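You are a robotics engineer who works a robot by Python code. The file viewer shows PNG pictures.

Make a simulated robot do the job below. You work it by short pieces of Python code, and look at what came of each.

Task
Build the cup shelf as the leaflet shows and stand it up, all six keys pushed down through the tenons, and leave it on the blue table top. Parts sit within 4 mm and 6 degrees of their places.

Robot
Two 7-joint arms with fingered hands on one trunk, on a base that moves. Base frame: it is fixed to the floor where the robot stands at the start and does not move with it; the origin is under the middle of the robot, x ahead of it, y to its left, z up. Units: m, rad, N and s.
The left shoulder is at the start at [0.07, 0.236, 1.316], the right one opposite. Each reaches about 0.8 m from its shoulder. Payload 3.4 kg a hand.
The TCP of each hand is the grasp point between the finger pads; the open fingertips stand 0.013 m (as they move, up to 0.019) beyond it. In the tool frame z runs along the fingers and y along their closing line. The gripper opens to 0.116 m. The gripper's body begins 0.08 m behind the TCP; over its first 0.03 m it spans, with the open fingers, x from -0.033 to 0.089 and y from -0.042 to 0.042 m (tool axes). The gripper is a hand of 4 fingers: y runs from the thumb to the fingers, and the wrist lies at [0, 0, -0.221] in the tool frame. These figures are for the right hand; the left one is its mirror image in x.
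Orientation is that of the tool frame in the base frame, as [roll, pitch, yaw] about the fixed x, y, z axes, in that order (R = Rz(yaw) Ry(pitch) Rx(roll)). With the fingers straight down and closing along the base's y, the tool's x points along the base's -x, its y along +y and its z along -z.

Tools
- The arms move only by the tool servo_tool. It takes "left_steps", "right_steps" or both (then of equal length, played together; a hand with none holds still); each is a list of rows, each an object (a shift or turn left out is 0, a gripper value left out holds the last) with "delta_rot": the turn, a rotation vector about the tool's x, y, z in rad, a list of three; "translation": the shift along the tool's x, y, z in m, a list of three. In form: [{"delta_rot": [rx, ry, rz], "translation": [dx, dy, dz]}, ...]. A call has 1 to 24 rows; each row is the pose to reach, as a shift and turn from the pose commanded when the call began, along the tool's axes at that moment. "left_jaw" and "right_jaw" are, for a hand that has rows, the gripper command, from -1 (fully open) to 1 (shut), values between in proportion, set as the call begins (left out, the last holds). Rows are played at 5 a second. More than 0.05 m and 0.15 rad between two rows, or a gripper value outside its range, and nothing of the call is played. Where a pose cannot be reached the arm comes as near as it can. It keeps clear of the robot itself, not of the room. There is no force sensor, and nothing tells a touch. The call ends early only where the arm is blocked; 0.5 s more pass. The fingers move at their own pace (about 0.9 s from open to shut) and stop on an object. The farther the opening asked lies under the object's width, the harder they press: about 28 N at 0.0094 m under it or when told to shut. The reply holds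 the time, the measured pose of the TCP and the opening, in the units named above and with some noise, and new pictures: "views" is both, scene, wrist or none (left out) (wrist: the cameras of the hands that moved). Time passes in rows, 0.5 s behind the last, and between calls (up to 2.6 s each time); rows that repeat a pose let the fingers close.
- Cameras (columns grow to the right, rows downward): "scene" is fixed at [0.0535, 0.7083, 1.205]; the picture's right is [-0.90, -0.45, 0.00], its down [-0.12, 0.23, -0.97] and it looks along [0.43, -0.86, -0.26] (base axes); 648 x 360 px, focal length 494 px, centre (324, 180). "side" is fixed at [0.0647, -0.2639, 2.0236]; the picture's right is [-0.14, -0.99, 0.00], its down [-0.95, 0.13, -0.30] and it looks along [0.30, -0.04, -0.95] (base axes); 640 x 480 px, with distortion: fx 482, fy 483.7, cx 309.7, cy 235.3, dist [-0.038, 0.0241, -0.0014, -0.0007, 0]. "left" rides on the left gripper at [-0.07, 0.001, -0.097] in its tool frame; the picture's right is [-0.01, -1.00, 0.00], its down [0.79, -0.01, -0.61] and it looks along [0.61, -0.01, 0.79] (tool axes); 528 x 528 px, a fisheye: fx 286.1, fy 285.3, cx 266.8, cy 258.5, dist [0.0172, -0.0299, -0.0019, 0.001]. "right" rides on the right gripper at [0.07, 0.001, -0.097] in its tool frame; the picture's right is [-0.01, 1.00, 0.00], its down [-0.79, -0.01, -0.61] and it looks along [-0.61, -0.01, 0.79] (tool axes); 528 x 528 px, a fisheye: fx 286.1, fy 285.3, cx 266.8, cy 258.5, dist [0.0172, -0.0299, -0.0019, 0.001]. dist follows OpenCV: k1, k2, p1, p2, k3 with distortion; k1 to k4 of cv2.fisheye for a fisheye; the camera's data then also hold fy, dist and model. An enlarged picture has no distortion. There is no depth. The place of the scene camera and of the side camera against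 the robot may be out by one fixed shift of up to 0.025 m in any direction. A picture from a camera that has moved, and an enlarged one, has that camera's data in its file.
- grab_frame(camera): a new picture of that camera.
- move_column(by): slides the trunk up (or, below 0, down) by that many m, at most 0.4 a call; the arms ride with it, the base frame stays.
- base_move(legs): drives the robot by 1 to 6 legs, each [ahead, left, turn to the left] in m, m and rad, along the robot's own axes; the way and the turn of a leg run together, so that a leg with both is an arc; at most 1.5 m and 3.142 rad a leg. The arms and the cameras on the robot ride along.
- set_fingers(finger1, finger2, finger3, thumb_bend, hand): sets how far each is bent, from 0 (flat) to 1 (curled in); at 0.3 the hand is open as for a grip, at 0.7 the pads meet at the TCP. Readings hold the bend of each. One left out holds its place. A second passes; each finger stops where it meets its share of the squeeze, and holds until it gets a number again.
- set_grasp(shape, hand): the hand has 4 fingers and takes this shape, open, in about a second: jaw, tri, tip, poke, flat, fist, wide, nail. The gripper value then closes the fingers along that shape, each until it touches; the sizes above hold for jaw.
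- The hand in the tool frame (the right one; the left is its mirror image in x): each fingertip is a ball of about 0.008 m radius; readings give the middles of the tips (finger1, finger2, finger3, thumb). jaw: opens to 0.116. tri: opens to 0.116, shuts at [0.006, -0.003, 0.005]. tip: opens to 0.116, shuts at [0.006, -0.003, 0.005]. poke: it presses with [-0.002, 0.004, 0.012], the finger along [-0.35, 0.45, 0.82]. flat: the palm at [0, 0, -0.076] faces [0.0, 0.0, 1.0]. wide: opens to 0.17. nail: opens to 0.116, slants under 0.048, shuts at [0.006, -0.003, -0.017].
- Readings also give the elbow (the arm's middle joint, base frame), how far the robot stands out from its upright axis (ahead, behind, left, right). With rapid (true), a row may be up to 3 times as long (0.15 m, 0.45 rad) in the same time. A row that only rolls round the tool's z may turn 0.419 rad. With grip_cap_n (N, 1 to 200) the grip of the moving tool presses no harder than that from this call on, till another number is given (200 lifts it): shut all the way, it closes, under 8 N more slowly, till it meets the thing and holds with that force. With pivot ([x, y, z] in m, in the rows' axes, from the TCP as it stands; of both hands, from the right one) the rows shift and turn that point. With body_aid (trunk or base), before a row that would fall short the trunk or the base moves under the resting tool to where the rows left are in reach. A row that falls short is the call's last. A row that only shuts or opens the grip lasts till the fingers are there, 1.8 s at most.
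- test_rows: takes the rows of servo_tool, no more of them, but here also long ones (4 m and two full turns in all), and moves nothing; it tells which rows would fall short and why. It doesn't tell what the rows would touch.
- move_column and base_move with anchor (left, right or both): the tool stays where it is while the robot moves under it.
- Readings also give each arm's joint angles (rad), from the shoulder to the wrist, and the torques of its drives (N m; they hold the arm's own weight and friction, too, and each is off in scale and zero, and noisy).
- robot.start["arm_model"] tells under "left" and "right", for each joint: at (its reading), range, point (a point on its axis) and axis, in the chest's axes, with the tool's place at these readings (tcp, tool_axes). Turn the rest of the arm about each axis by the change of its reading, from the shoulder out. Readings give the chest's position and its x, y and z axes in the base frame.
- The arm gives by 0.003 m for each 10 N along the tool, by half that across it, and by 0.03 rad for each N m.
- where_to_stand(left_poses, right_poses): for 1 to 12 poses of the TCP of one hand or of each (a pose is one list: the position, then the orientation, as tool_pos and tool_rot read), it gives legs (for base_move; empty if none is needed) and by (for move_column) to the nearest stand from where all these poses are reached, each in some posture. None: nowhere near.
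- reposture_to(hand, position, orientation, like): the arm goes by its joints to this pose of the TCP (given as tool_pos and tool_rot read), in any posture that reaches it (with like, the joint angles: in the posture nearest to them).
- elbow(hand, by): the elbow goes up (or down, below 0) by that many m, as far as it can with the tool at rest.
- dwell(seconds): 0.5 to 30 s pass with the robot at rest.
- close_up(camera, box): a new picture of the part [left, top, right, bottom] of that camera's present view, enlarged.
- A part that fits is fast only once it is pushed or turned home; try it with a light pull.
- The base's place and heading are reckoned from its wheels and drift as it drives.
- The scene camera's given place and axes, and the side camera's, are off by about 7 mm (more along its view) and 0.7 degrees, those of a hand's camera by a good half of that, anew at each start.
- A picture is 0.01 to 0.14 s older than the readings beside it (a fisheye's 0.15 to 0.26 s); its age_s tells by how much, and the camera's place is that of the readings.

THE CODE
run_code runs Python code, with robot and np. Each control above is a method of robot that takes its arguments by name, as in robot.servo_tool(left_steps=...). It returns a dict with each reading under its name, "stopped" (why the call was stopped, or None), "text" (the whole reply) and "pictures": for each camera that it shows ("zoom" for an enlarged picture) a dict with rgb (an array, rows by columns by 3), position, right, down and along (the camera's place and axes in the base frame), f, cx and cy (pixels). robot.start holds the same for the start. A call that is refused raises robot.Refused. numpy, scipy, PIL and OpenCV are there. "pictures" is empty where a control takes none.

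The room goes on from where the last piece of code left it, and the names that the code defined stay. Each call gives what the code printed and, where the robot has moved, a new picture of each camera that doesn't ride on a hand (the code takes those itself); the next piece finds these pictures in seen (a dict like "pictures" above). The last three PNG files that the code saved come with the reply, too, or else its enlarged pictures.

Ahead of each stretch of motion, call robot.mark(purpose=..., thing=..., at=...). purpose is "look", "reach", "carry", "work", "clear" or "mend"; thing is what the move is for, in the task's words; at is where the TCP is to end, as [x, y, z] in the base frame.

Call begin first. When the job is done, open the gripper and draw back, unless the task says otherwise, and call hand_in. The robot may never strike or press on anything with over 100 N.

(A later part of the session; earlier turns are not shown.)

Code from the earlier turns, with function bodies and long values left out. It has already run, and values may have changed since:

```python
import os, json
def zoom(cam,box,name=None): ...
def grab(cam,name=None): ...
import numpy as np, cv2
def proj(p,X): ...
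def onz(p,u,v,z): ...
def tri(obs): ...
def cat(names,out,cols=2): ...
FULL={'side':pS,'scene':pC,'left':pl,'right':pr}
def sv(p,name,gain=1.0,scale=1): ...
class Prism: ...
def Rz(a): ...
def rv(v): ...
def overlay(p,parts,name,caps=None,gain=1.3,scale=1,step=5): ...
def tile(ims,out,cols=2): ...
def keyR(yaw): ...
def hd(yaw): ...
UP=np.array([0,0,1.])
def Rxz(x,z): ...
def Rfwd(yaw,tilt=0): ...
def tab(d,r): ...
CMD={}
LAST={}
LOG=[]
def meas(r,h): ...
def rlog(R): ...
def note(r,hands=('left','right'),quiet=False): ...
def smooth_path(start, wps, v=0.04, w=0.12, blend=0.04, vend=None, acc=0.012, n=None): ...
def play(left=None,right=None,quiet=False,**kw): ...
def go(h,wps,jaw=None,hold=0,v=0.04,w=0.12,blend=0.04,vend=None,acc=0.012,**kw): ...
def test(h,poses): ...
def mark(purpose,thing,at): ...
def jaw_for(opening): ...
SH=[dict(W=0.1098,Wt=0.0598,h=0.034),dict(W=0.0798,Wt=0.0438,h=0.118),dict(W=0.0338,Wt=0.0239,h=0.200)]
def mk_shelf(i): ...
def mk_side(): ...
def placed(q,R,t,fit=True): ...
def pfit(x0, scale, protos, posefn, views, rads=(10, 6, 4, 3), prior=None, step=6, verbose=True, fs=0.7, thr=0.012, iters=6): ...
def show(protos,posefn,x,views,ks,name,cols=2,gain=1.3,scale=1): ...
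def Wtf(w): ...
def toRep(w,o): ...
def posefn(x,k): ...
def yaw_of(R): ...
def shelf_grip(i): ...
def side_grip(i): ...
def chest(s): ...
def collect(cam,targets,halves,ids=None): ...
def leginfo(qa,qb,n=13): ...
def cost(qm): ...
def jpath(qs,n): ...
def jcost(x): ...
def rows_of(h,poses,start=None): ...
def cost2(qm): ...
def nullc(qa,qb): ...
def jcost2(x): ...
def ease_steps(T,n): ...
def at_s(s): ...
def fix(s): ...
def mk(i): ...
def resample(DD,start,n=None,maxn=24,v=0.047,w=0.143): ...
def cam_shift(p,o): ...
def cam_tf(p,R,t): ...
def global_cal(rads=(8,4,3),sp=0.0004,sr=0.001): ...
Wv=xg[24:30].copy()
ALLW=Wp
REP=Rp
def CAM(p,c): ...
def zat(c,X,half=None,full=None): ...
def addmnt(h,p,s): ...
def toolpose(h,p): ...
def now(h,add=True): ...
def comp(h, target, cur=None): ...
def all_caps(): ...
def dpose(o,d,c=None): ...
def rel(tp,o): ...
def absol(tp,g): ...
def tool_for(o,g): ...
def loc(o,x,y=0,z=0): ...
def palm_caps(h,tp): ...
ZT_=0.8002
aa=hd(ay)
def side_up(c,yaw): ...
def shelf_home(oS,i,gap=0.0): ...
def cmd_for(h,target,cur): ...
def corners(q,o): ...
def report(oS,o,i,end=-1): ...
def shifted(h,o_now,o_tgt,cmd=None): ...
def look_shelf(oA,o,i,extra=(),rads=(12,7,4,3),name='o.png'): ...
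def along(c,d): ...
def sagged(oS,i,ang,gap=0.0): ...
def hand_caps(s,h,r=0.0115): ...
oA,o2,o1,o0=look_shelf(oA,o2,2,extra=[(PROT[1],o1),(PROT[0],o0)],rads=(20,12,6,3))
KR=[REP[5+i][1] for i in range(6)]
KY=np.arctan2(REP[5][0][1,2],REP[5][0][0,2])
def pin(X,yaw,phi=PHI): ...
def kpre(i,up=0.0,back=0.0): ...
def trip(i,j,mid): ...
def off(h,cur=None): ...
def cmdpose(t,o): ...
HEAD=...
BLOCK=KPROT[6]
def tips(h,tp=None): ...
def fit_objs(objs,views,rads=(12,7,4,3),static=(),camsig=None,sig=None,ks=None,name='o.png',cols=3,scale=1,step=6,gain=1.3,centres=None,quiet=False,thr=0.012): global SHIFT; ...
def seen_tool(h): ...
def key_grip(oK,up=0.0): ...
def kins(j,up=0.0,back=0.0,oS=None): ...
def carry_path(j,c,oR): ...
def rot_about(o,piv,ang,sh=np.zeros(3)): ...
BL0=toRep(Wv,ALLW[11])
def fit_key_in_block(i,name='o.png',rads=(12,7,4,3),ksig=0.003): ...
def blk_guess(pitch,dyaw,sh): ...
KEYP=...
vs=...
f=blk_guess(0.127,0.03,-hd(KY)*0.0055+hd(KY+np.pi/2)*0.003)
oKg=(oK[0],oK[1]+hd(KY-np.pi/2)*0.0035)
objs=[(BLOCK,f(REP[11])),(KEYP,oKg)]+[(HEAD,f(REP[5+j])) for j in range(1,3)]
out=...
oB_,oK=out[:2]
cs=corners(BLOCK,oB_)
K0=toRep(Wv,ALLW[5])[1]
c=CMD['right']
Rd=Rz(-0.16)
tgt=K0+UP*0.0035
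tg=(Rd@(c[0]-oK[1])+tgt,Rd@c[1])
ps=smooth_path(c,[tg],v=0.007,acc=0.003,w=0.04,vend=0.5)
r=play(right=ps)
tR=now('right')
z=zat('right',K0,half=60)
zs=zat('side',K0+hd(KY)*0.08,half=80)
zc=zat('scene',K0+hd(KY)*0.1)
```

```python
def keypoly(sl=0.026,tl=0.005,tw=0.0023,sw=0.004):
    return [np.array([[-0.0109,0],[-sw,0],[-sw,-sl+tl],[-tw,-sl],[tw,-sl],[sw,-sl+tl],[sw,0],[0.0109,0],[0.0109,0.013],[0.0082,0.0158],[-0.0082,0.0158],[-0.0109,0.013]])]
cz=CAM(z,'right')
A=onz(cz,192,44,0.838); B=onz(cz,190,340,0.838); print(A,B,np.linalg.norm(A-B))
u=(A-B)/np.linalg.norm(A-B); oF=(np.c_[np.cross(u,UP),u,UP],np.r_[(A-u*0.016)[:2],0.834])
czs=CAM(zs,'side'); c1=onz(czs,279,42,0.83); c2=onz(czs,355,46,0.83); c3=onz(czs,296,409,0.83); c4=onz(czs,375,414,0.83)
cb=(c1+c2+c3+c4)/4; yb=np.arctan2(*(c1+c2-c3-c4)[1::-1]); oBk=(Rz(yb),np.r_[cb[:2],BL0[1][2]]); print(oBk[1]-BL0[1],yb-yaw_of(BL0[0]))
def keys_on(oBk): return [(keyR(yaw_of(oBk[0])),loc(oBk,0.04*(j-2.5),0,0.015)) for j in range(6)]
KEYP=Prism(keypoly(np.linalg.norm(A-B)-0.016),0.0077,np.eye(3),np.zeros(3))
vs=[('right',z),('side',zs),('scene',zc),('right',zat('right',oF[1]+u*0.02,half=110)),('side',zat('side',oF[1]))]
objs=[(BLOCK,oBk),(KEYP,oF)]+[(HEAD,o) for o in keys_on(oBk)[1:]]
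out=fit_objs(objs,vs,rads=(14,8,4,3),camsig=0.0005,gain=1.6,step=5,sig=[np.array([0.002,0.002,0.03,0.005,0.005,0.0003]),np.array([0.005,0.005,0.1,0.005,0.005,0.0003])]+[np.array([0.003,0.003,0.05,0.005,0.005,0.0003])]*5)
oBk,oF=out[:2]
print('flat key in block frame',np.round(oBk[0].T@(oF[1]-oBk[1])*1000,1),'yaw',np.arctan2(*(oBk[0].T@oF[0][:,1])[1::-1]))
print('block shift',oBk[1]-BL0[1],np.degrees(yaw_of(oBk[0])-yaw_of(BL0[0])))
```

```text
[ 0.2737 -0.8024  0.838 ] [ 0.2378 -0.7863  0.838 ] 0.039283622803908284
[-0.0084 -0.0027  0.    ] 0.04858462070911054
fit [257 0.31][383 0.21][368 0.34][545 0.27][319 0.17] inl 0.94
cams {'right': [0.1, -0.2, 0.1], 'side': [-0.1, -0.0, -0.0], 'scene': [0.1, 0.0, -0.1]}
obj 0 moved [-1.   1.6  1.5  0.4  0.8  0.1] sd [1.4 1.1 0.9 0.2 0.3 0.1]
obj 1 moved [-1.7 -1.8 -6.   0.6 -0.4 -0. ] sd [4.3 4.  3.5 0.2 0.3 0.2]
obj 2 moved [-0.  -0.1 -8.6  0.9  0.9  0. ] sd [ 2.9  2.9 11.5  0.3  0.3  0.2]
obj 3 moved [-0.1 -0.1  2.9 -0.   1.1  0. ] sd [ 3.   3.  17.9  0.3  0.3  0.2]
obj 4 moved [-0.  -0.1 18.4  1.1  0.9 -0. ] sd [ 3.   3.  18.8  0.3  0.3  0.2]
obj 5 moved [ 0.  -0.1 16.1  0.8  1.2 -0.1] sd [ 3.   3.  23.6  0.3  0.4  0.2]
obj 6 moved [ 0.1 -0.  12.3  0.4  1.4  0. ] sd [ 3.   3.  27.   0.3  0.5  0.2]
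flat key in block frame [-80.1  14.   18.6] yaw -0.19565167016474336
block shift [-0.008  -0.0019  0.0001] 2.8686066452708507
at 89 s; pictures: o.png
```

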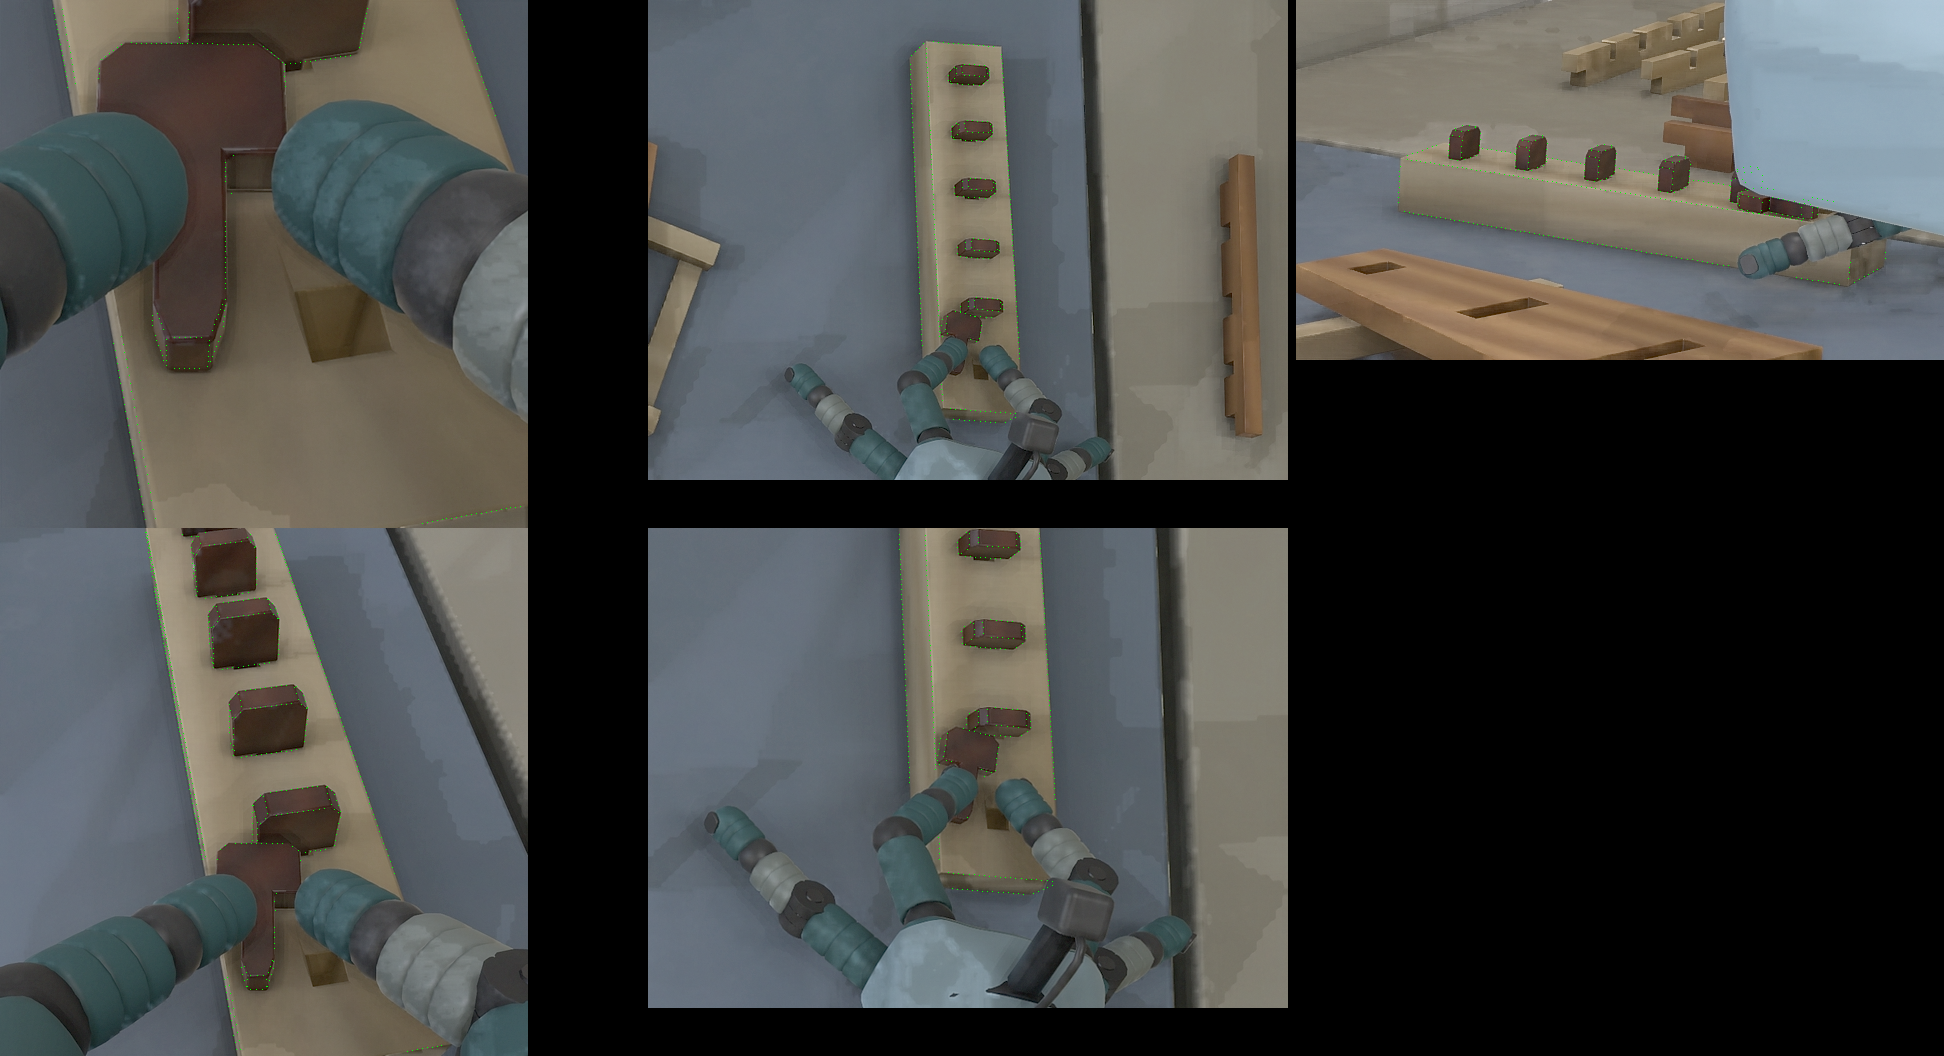

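```python
import re, ast
def true_cmd(h):
    out=[]
    for t in ([0,0,0],[1.5,0,0],[0,1.5,0]):
        r=robot.test_rows(**{h+'_steps':[dict(translation=t,delta_rot=[0,0,0])]})
        m=re.search(r'fingertips at the last pose.*?: (\[\[.*\]\])',r['text']); out.append(np.array(ast.literal_eval(m.group(1))).mean(0))
    x=(out[1]-out[0]); y=out[2]-out[0]; x/=np.linalg.norm(x); y-=x*(x@y); y/=np.linalg.norm(y); R=np.c_[x,y,np.cross(x,y)]
    return out[0]-R@np.array(LAST[h+'_fingertips']).mean(0),R
for h in('left','right'):
    t=true_cmd(h); print(h,np.round((t[0]-CMD[h][0])*1000,1),np.round(rlog(t[1]@CMD[h][1].T)*1000,1),'vs measured',np.round((t[0]-meas(LAST,h)[0])*1000,1),np.round(rlog(t[1]@meas(LAST,h)[1].T)*1000,1))
```

```text
left [-1.2  0.7  2.8] [-0.1 -3.5  0.8] vs measured [-0.3  1.1  0.1] [-0.4 -5.5 -1. ]
right [-3.5 -1.3  6.2] [ 3.8  2.3 30.4] vs measured [-0.3 -0.1 -0.3] [-1.  -0.9 -0.5]
at 89 s; pictures: scene, side
```

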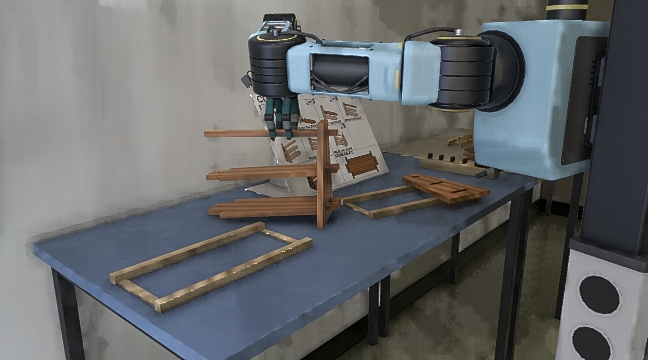

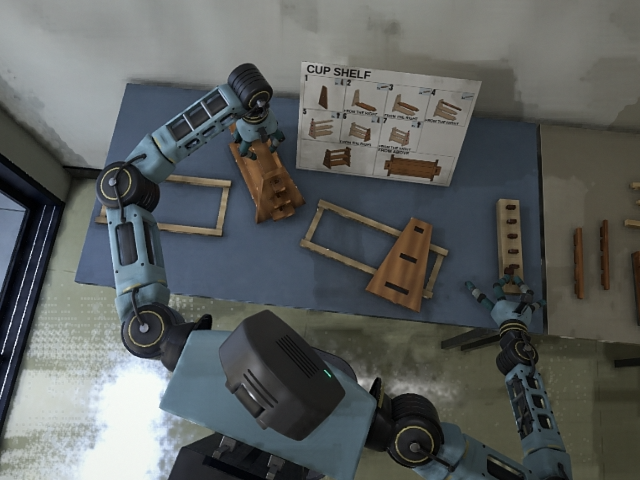

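```python
for h in('left','right'): CMD[h]=true_cmd(h)
for j,o in enumerate(out[2:]): REP[6+j]=o; KR[1+j]=o[1]
REP[11]=oBk
PINCH=np.array([-0.019,0,0.0045]); OFFS=0.0042
def key_tool(oK,tilt,hp=0.009,offs=None,up=0,back=0):
    # oK axes: x across, y up the key, z toward the face it backs onto
    R,t=oK; zt=R[:,2]*np.cos(tilt)-R[:,1]*np.sin(tilt); Rt=Rxz(R[:,1],zt)
    return t+R[:,1]*(hp+up)-R[:,2]*((OFFS if offs is None else offs)+back)-Rt@PINCH,Rt
oF2=(oF[0]@np.diag([-1,1,-1.]),oF[1])
def key_home(oS,j,up=0.0,gap=0.0005):
    R,t=oS; Rk=np.c_[np.cross(R[:,0],-R[:,2]),R[:,0],-R[:,2]]
    return Rk,loc(oS,SH[j]['h']+0.0063+up,0,0.007+0.004+gap)
TF=-0.06
c=CMD['right']; g0=key_tool(oF2,TF,0.0085); pre=key_tool(oF2,TF,0.0085,back=0.035)
ps=smooth_path(c,[(c[0]+UP*0.03-hd(KY)*0.004,rv(hd(KY+np.pi/2)*0.15)@c[1]),(pre[0]+UP*0.012,pre[1]),pre],v=0.03,w=0.11,blend=[0.025,0.012],vend=0.7); print(len(ps))
fin=key_tool(key_home(oA,2,0.028),TF,0.0085)
test('right',ps+[g0,(g0[0]+UP*0.07,g0[1]),(np.array([0.40,-0.56,1.0]),Rfwd(-0.05,0.7)),(fin[0]-aa*0.07,fin[1]),fin,key_tool(key_home(oA,2,0.0),TF,0.0085)]);
for a in ps: print(np.round(a[0],3),np.round((a[0]+np.array(LAST['right_fingertips'])@a[1].T)[:,2],3))
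```

```text
12
every row is in reach
right fingertips at the last pose, as now bent (base frame): [[0.52, -0.27, 1.053], [0.525, -0.35, 1.014], [0.476, -0.17, 1.014], [0.513, -0.247, 1.052]]
[ 0.232 -0.784  0.846] [0.859 0.838 0.836 0.859]
[ 0.231 -0.784  0.86 ] [0.872 0.855 0.851 0.872]
[ 0.234 -0.785  0.87 ] [0.88  0.867 0.862 0.88 ]
[ 0.241 -0.788  0.873] [0.881 0.872 0.868 0.881]
[ 0.248 -0.791  0.876] [0.882 0.877 0.873 0.882]
[ 0.255 -0.794  0.879] [0.883 0.882 0.879 0.883]
[ 0.262 -0.797  0.881] [0.884 0.887 0.884 0.884]
[ 0.268 -0.8    0.884] [0.885 0.892 0.889 0.885]
[ 0.275 -0.803  0.887] [0.885 0.896 0.894 0.886]
[ 0.281 -0.806  0.889] [0.886 0.9   0.898 0.887]
[ 0.284 -0.807  0.886] [0.882 0.898 0.896 0.883]
[ 0.284 -0.807  0.879] [0.874 0.891 0.889 0.875]
at 89 s; pictures: scene, side
```

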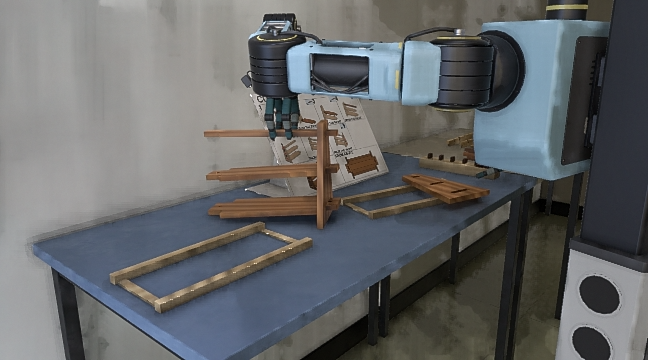

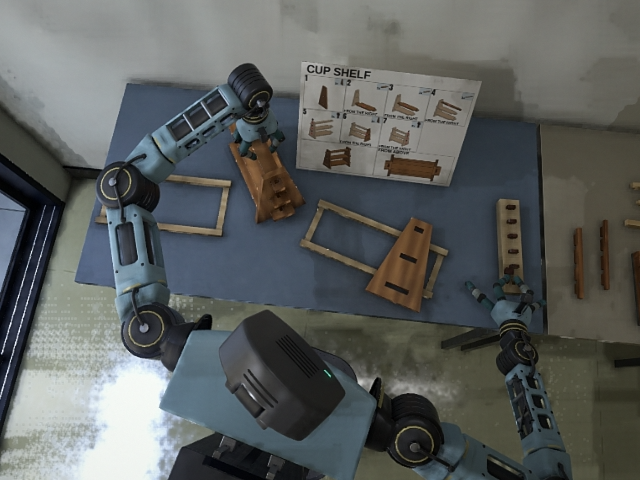

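```python
mark('mend','first key',g0[0])
r=play(right=ps); print(r['right_elbow'])
r=robot.set_grasp(shape='jaw',hand='right'); note(r,('right',)); print(r['right_shape'],r['right_bend'],r['right_fingertips'])
def fit_flat(name='o.png'):
    global oF2,oBk
    now('right')
    vs=[('right',zat('right',oF2[1],half=55)),('right',zat('right',oF2[1]+hd(KY)*0.02,half=130)),('side',zat('side',KR[3],half=70)),('scene',zat('scene',KR[3]))]
    objs=[(BLOCK,oBk),(KEYP,oF2)]+[(HEAD,REP[5+j]) for j in (1,2)]
    out=fit_objs(objs,vs,rads=(14,8,4,3),camsig=0.0005,gain=1.6,step=5,quiet=True,ks=[0,1,2],name=name,sig=[np.array([0.002,0.002,0.01,0.003,0.003,0.0003]),np.array([0.005,0.005,0.05,0.003,0.003,0.0003])]+[np.array([0.003,0.003,0.05,0.003,0.003,0.0003])]*2)
    oBk,oF2=out[:2]; tp=seen_tool('right'); print('tips in key frame',np.round((tips('right',tp)-oF2[1])@oF2[0]*1000,1).tolist()); return tp
tR=fit_flat()
```

```text
t=91.5 right p=[ 0.2853 -0.8073  0.8796] open=0.0088 err_mm=[0.9 0.1 0.7] err_mrad=[ 2. -1.  2.] q= [ 1.28  1.11 -1.3   1.36  1.44 -1.49  1.72]
[-0.0145, -0.6902, 1.108]
t=92.4 right p=[ 0.2849 -0.8077  0.8793] open=0.1146 err_mm=[ 0.5 -0.3  0.4] err_mrad=[ 2. -1.  2.] q= [ 1.28  1.11 -1.3   1.36  1.44 -1.49  1.72]
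jaw [0.31, 0.29, 0.29, 0.31] [[0.0189, 0.0643, 0.0045], [-0.0198, 0.0663, 0.0037], [-0.0194, -0.0677, 0.0041], [0.0192, -0.0654, 0.0052]]
fit [415 0.44][441 0.20][256 0.15][262 0.27] inl 0.92
cams {'right': [0.8, -0.4, 0.9], 'side': [-0.1, 0.1, -0.1], 'scene': [-0.0, 0.0, -0.1]}
tips in key frame [[-66.0, 46.5, -41.5], [-67.7, 7.8, -39.8], [66.3, 9.3, -39.6], [63.7, 47.8, -40.9]]
at 92 s; pictures: scene, side, o.png
```

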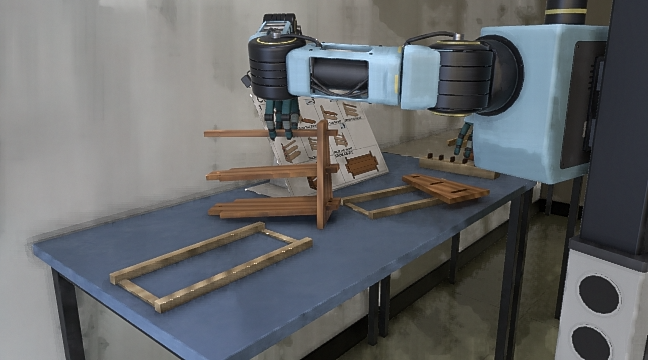

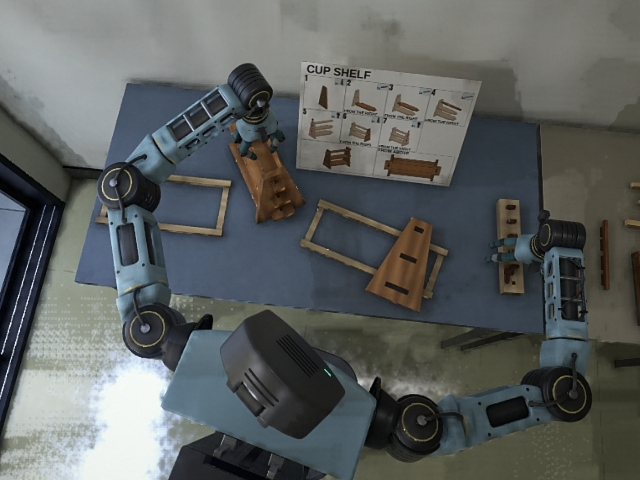

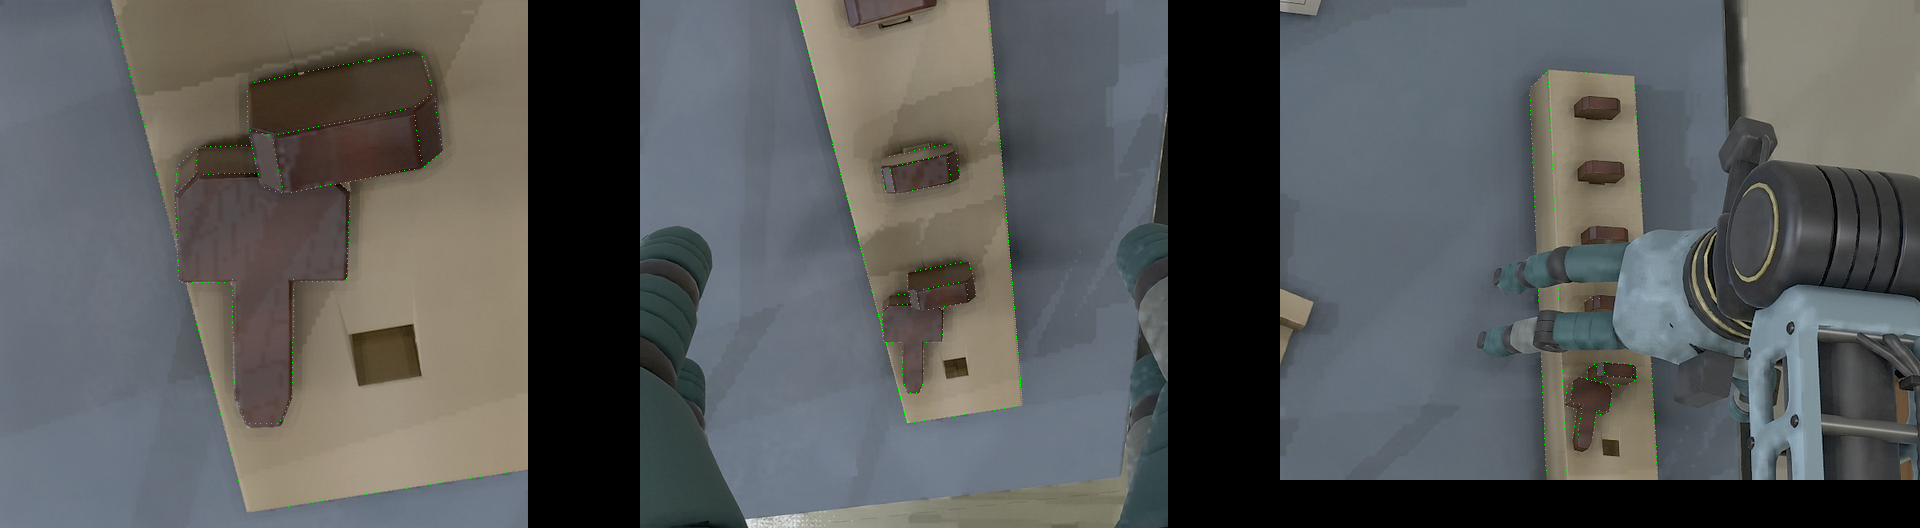

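```python
KEYP=Prism(keypoly(0.0238),0.0077,np.eye(3),np.zeros(3))
tg=comp('right',key_tool(oF2,TF,0.0085,back=0.008),tR)
r=go('right',[tg],jaw=jaw_for(0.033),v=0.005,acc=0.004,hold=2); print(r['right_bend'],r['right_fingertips'])
tR=fit_flat()
```

```text
t=94.2 right p=[ 0.2841 -0.8071  0.8528] open=0.0319 err_mm=[-0.3 -1.3  0.9] err_mrad=[ 0. -2.  3.] q= [ 1.23  1.1  -1.31  1.35  1.42 -1.44  1.72]
[0.59, 0.59, 0.59, 0.59] [[0.0193, 0.0242, 0.0053], [-0.0189, 0.0232, 0.0045], [-0.0188, -0.0238, 0.0048], [0.019, -0.0245, 0.0052]]
fit [478 0.43][374 0.33][208 0.13][244 0.27] inl 0.91
cams {'right': [0.2, -0.7, 0.5], 'side': [-0.0, 0.1, -0.1], 'scene': [-0.0, 0.0, -0.1]}
tips in key frame [[-23.9, 46.4, -15.0], [-22.9, 8.2, -13.5], [24.1, 8.4, -13.2], [24.8, 46.2, -15.1]]
at 94 s; pictures: scene, side, o.png
```

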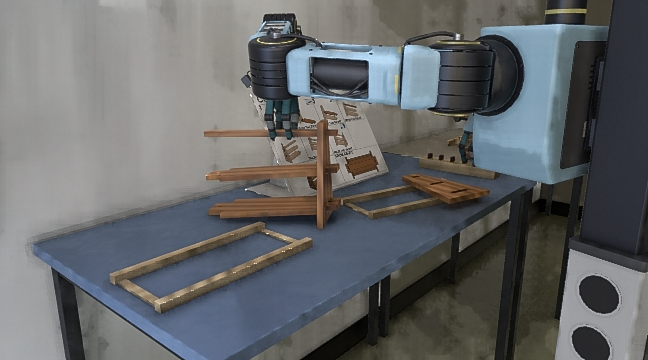

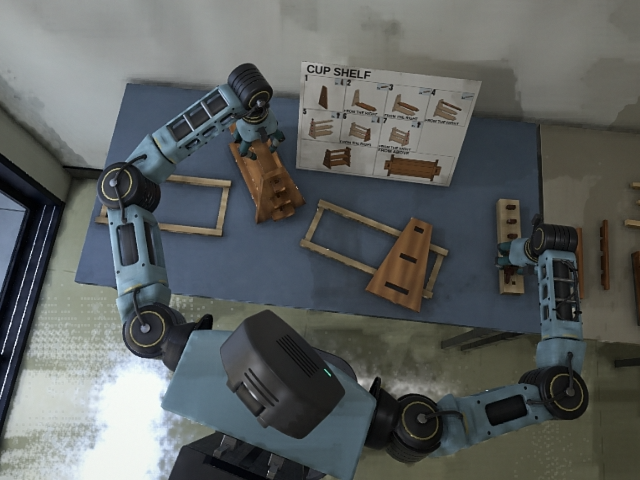

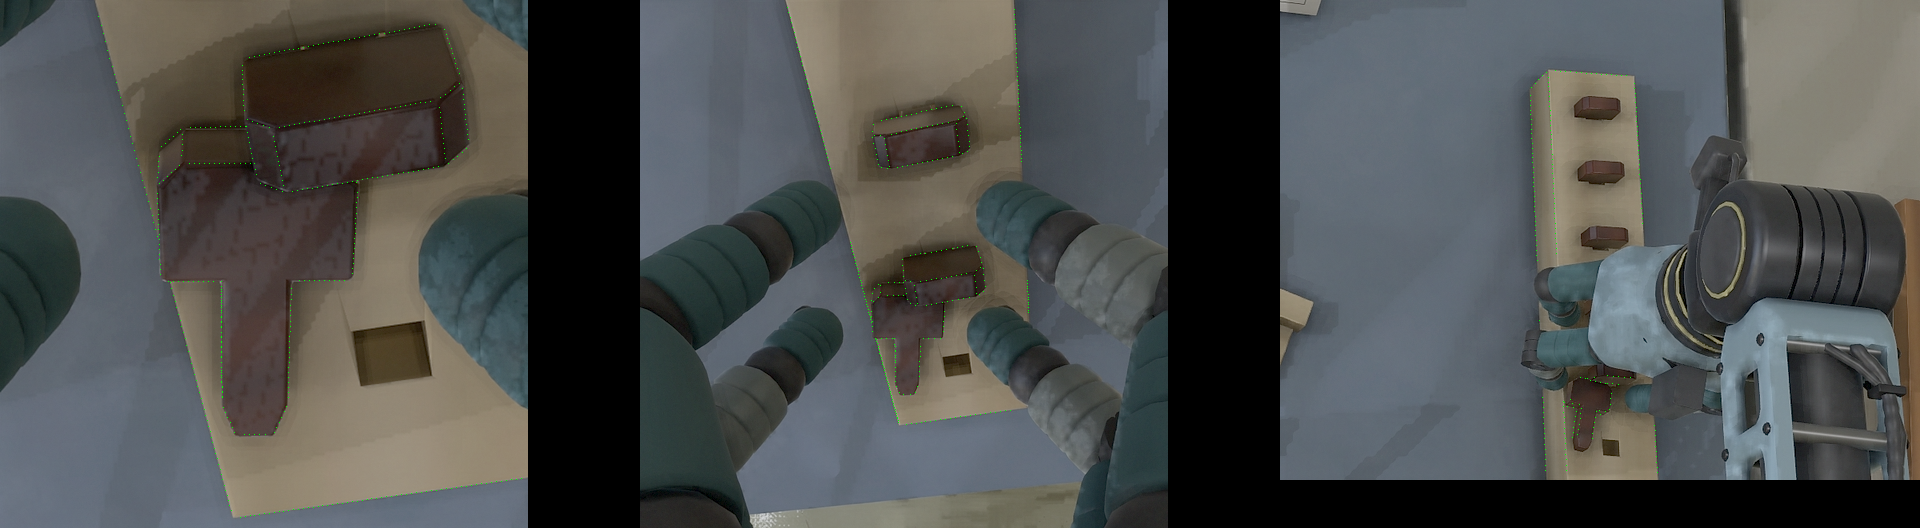

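```python
PINCH=np.array([-0.019,0,0.0047])
tg=comp('right',key_tool(oF2,TF,0.0085,offs=0.0043),tR)
r=go('right',[tg],v=0.004,acc=0.003,hold=1)
tR=fit_flat(None)
r=play(right=[CMD['right']],right_jaw=1,grip_cap_n=10); print(r['right_bend'],r['right_fingertips'])
tR=fit_flat()
```

```text
t=95.4 right p=[ 0.2838 -0.8078  0.8453] open=0.0318 err_mm=[-0.8 -1.6  2.4] err_mrad=[-3.  3. -1.] q= [ 1.22  1.09 -1.31  1.32  1.42 -1.42  1.71]
fit [462 0.42][365 0.28][202 0.10][217 0.20] inl 0.88
cams {'right': [-0.3, -1.2, 0.6], 'side': [0.0, 0.2, -0.1], 'scene': [0.0, 0.0, 0.0]}
tips in key frame [[-24.5, 47.1, -7.2], [-23.5, 8.9, -5.6], [23.9, 9.0, -4.5], [24.2, 46.9, -7.1]]
t=97.3 right p=[ 0.2858 -0.8067  0.8439] open=0.0070 err_mm=[ 1.2 -0.5  1. ] err_mrad=[-1.  2.  1.] q= [ 1.22  1.09 -1.31  1.32  1.42 -1.42  1.71]
[0.72, 0.61, 0.67, 0.73] [[0.0188, 0.005, 0.0043], [-0.0186, 0.0208, 0.0035], [-0.0188, -0.0116, 0.0042], [0.0191, -0.0056, 0.0036]]
fit [321 0.23][286 0.27][202 0.08][227 0.20] inl 0.93
cams {'right': [-0.1, -0.4, 0.5], 'side': [-0.0, 0.1, -0.1], 'scene': [0.1, -0.0, 0.1]}
tips in key frame [[0.5, 47.5, -7.6], [-17.0, 10.9, -6.0], [15.4, 9.2, -5.3], [11.1, 47.2, -8.3]]
at 100 s; pictures: scene, side, o.png
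```

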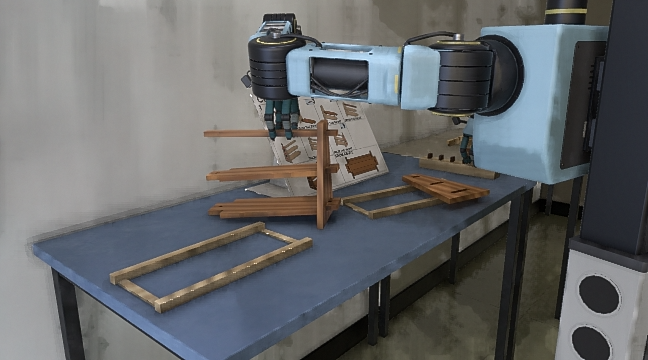

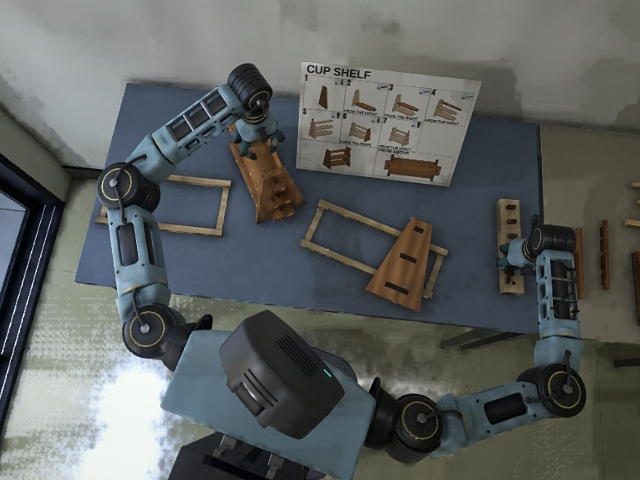

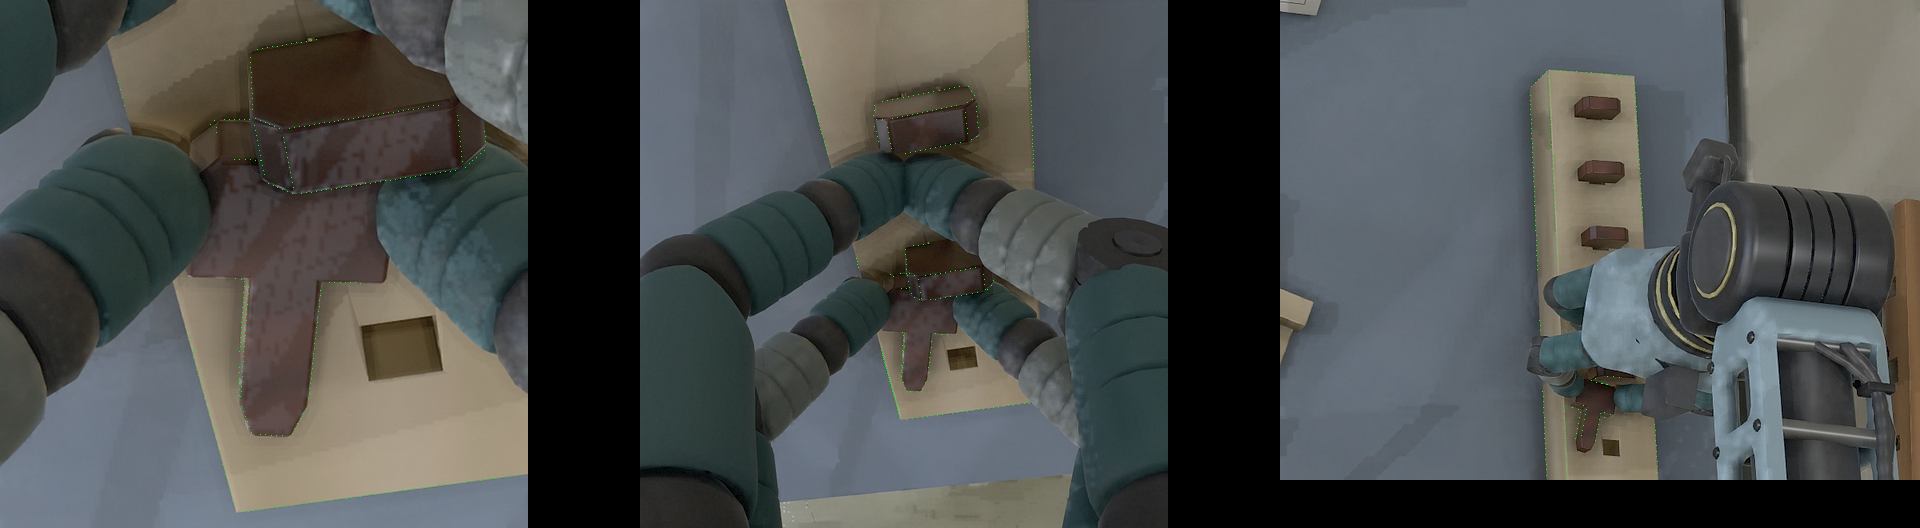

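```python
tR=fit_flat(None); GK=rel(tR,oF2); c=CMD['right']
mark('carry','first key',c[0]+UP*0.025)
r=go('right',[(c[0]+UP*0.025-hd(KY)*0.003,c[1])],v=0.007,acc=0.003,hold=1); print(r['right_bend'],r['right_fingertips'])
def fit_held(GK,name='o.png',rads=(20,10,5,3)):
    tp=now('right'); oK=absol(tp,GK); vs=[('right',zat('right',loc(oK,0,-0.004),half=44))]
    oK,=fit_objs([(KEYP,oK)],vs,rads=rads,camsig=1e-5,gain=1.8,step=4,name=name,sig=[np.array([0.2]*3+[0.004]*3)],scale=1.5)
    g=rel(tp,oK); print('tips in key frame',np.round((tips('right',tp)-oK[1])@oK[0]*1000,1).tolist(),'turned',np.round(GK[0].T@rlog(g[0]@GK[0].T),3),'moved',np.round(GK[0].T@(g[1]-GK[1])*1000,1)); return g
GK=fit_held(GK)
```

```text
fit [330 0.30][285 0.25][201 0.09][229 0.20] inl 0.92
cams {'right': [-0.2, -0.5, 0.6], 'side': [-0.0, 0.1, -0.0], 'scene': [0.1, -0.0, 0.1]}
tips in key frame [[0.5, 47.5, -7.8], [-17.0, 10.9, -6.1], [15.3, 9.2, -5.5], [11.1, 47.2, -8.5]]
t=105.1 right p=[ 0.281  -0.8057  0.8691] open=0.0059 err_mm=[-0.7 -0.3  1.2] err_mrad=[-0. -2.  2.] q= [ 1.25  1.12 -1.28  1.37  1.43 -1.48  1.72]
[0.72, 0.63, 0.72, 0.73] [[0.0188, 0.005, 0.0043], [-0.0188, 0.019, 0.0037], [-0.0193, -0.0048, 0.0026], [0.0191, -0.0056, 0.0036]]
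fit [74 0.64] inl 0.78
cams {'right': [-0.0, -0.0, -0.0]}
obj 0 moved [ 225.  -190.5   72.2    1.7    1.     1.3] sd [21.8 20.5 10.6  1.3  0.4  1.7]
tips in key frame [[-3.1, 46.6, -3.8], [-15.7, 8.8, -8.6], [7.5, 8.7, -3.0], [7.2, 47.1, -1.5]] turned [-0.07   0.286 -0.074] moved [ 1.7  1.  -1.3]
at 105 s; pictures: scene, side, o.png
```

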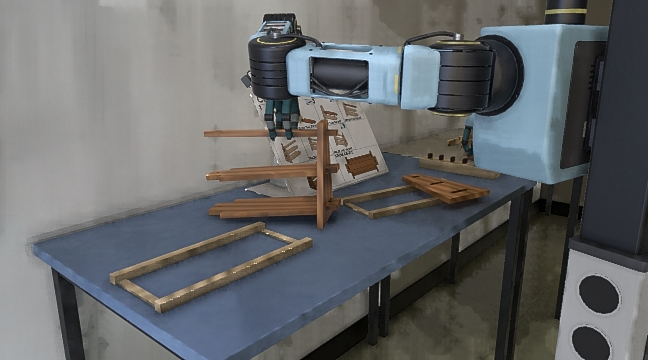

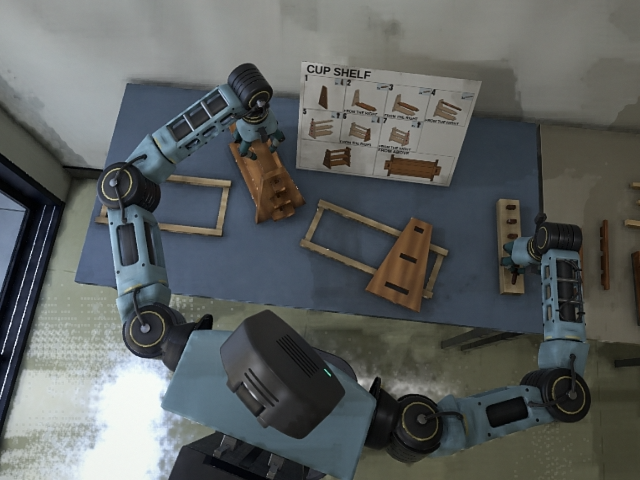

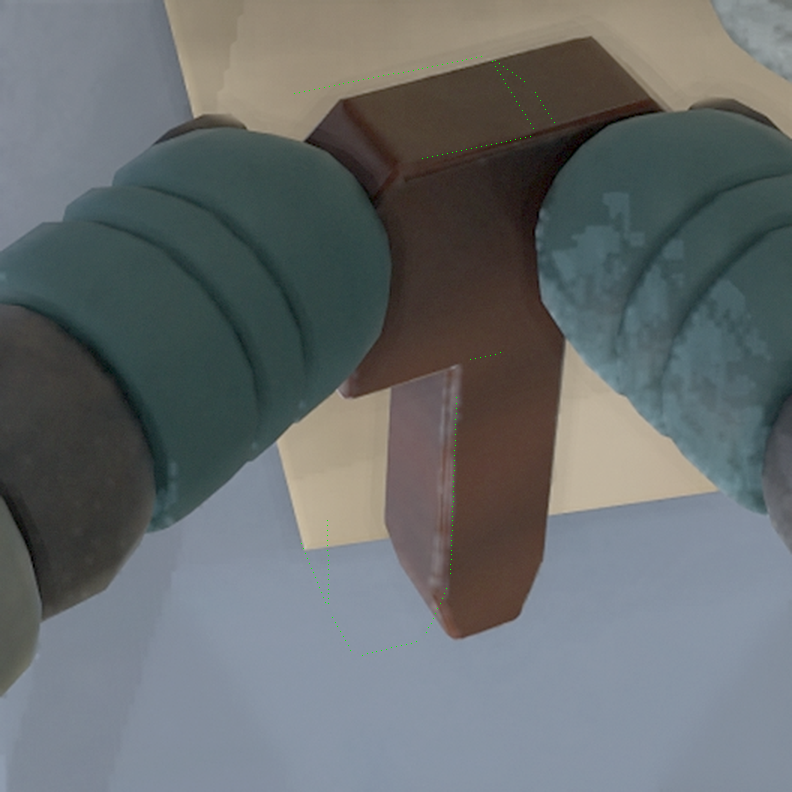

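```python
tp=now('right'); z=zoom('right',[240,225,340,325]); zs=zat('side',tp[0],half=54); zc=zat('scene',tp[0]-UP*0.02)
sv(z,'a.png',1.8); sv(zs,'b.png',1.5); sv(zc,'c.png',1.5); sv(FULL['right'],'d.png',1.3); cat(['a.png','b.png','c.png','d.png'],'o.png',2)
for n in 'abcd': os.remove(n+'.png')
```

```text
at 105 s; pictures: o.png
```

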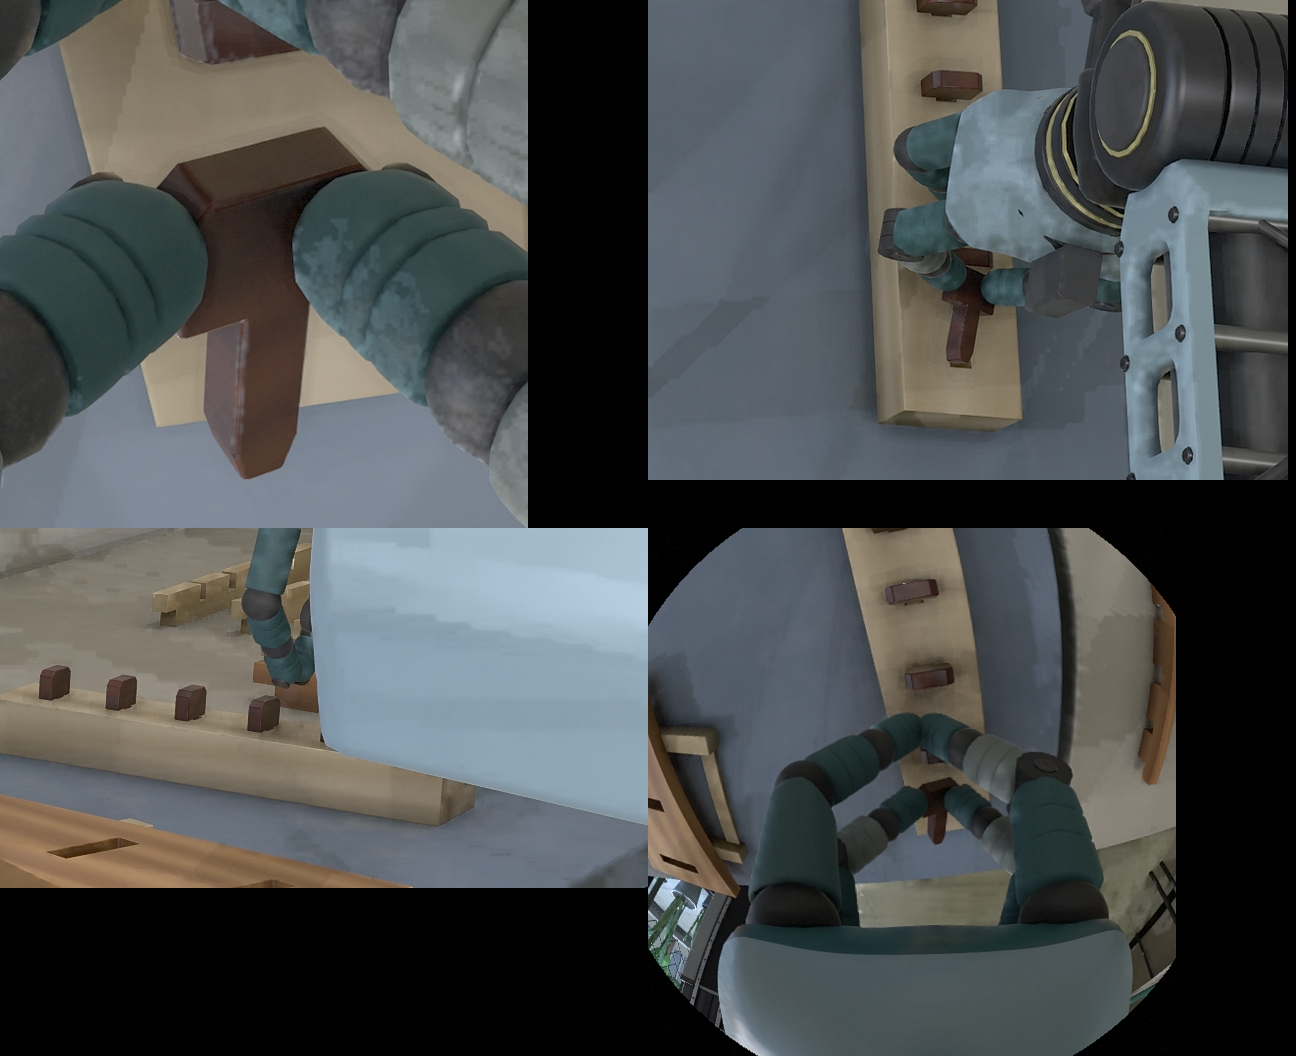

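```python
import inspect
pr=grab('right')
sv('r.png',pr['rgb'])
ps=grab('side'); sv('s.png',ps['rgb'])
pc=grab('scene'); sv('c.png',pc['rgb'])
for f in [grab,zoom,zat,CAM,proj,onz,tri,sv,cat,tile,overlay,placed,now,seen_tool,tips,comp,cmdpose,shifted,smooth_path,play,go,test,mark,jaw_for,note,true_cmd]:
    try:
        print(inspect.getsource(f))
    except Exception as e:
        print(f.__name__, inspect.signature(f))
```

```text
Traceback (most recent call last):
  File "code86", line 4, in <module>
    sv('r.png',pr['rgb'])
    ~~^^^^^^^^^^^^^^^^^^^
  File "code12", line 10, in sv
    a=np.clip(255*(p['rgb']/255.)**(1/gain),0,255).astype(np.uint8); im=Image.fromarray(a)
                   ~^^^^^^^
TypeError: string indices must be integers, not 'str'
at 105 s; pictures: none, as the robot has not moved
```

```python
import os
tp=now('right'); print(tp, LAST['right_fingertips'], LAST['right_opening'])
FULL['side']=grab('side'); FULL['scene']=grab('scene')
sv(FULL['right'],'r.png',1.3,1.5)
kc=tp[0]+tp[1]@np.array([-0.019,0.007,0.012])
z1=zat('right',kc,half=60); z2=zat('side',kc,half=50); z3=zat('scene',kc,half=40)
sv(z1,'z1.png',1.6); sv(z2,'z2.png',1.4); sv(z3,'z3.png',1.4)
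cat(['z1.png','z2.png','z3.png'],'z.png',2)
sv(FULL['side'],'s1.png',1.2); sv(FULL['scene'],'s2.png',1.2); cat(['s1.png','s2.png'],'s.png',2)
sv(FULL['right'],'r.png',1.3,1.5)
```

```text
(array([ 0.2811, -0.8055,  0.8672]), array([[ 0.9125, -0.4054,  0.0537],
       [-0.4047, -0.9141, -0.0246],
       [ 0.0591,  0.0007, -0.9983]])) [[0.0188, 0.005, 0.0043], [-0.0188, 0.019, 0.0037], [-0.0193, -0.0048, 0.0026], [0.0191, -0.0056, 0.0036]] 0.0059
at 105 s; pictures: s2.png, s.png, r.png
```

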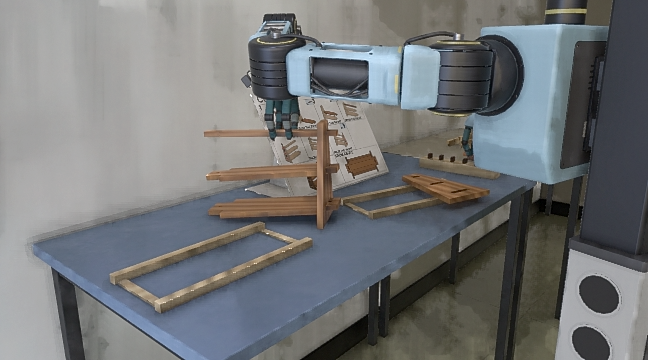

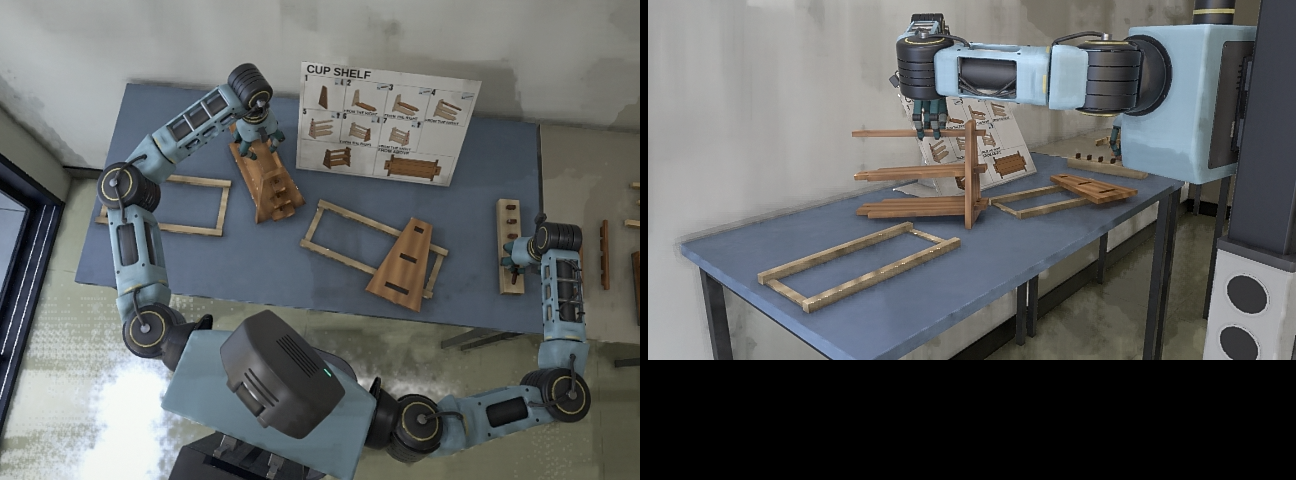

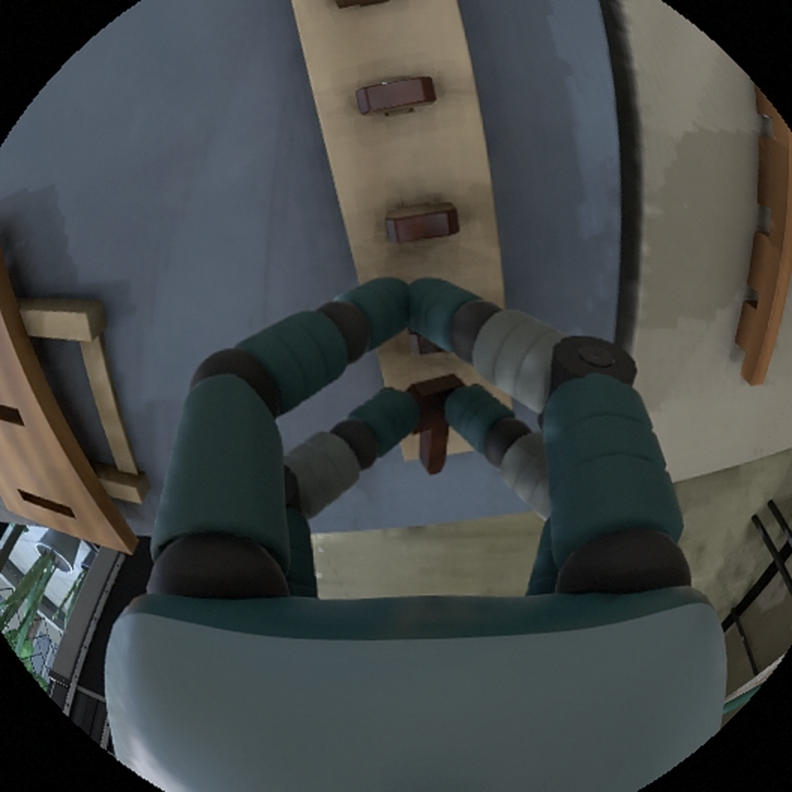

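View z.png

```text
The path z.png is not an absolute path, it should start with `/`. Maybe you meant /z.png?
```

```python
z1=zoom('right',[243,235,331,323]); sv(z1,'z1.png',1.8,1.6)
print(KEYP.polys, KEYP.T, HEAD.polys)
print(os.getcwd())
```

```text
[array([[-0.0109,  0.    ],
       [-0.004 ,  0.    ],
       [-0.004 , -0.0188],
       [-0.0023, -0.0238],
       [ 0.0023, -0.0238],
       [ 0.004 , -0.0188],
       [ 0.004 ,  0.    ],
       [ 0.0109,  0.    ],
       [ 0.0109,  0.013 ],
       [ 0.0082,  0.0158],
       [-0.0082,  0.0158],
       [-0.0109,  0.013 ]])] 0.0077 [array([[-0.0109,  0.    ],
       [ 0.0109,  0.    ],
       [ 0.0109,  0.013 ],
       [ 0.0082,  0.0158],
       [-0.0082,  0.0158],
       [-0.0109,  0.013 ]])]
/workdir/runs/start0
at 105 s; pictures: z1.png
```

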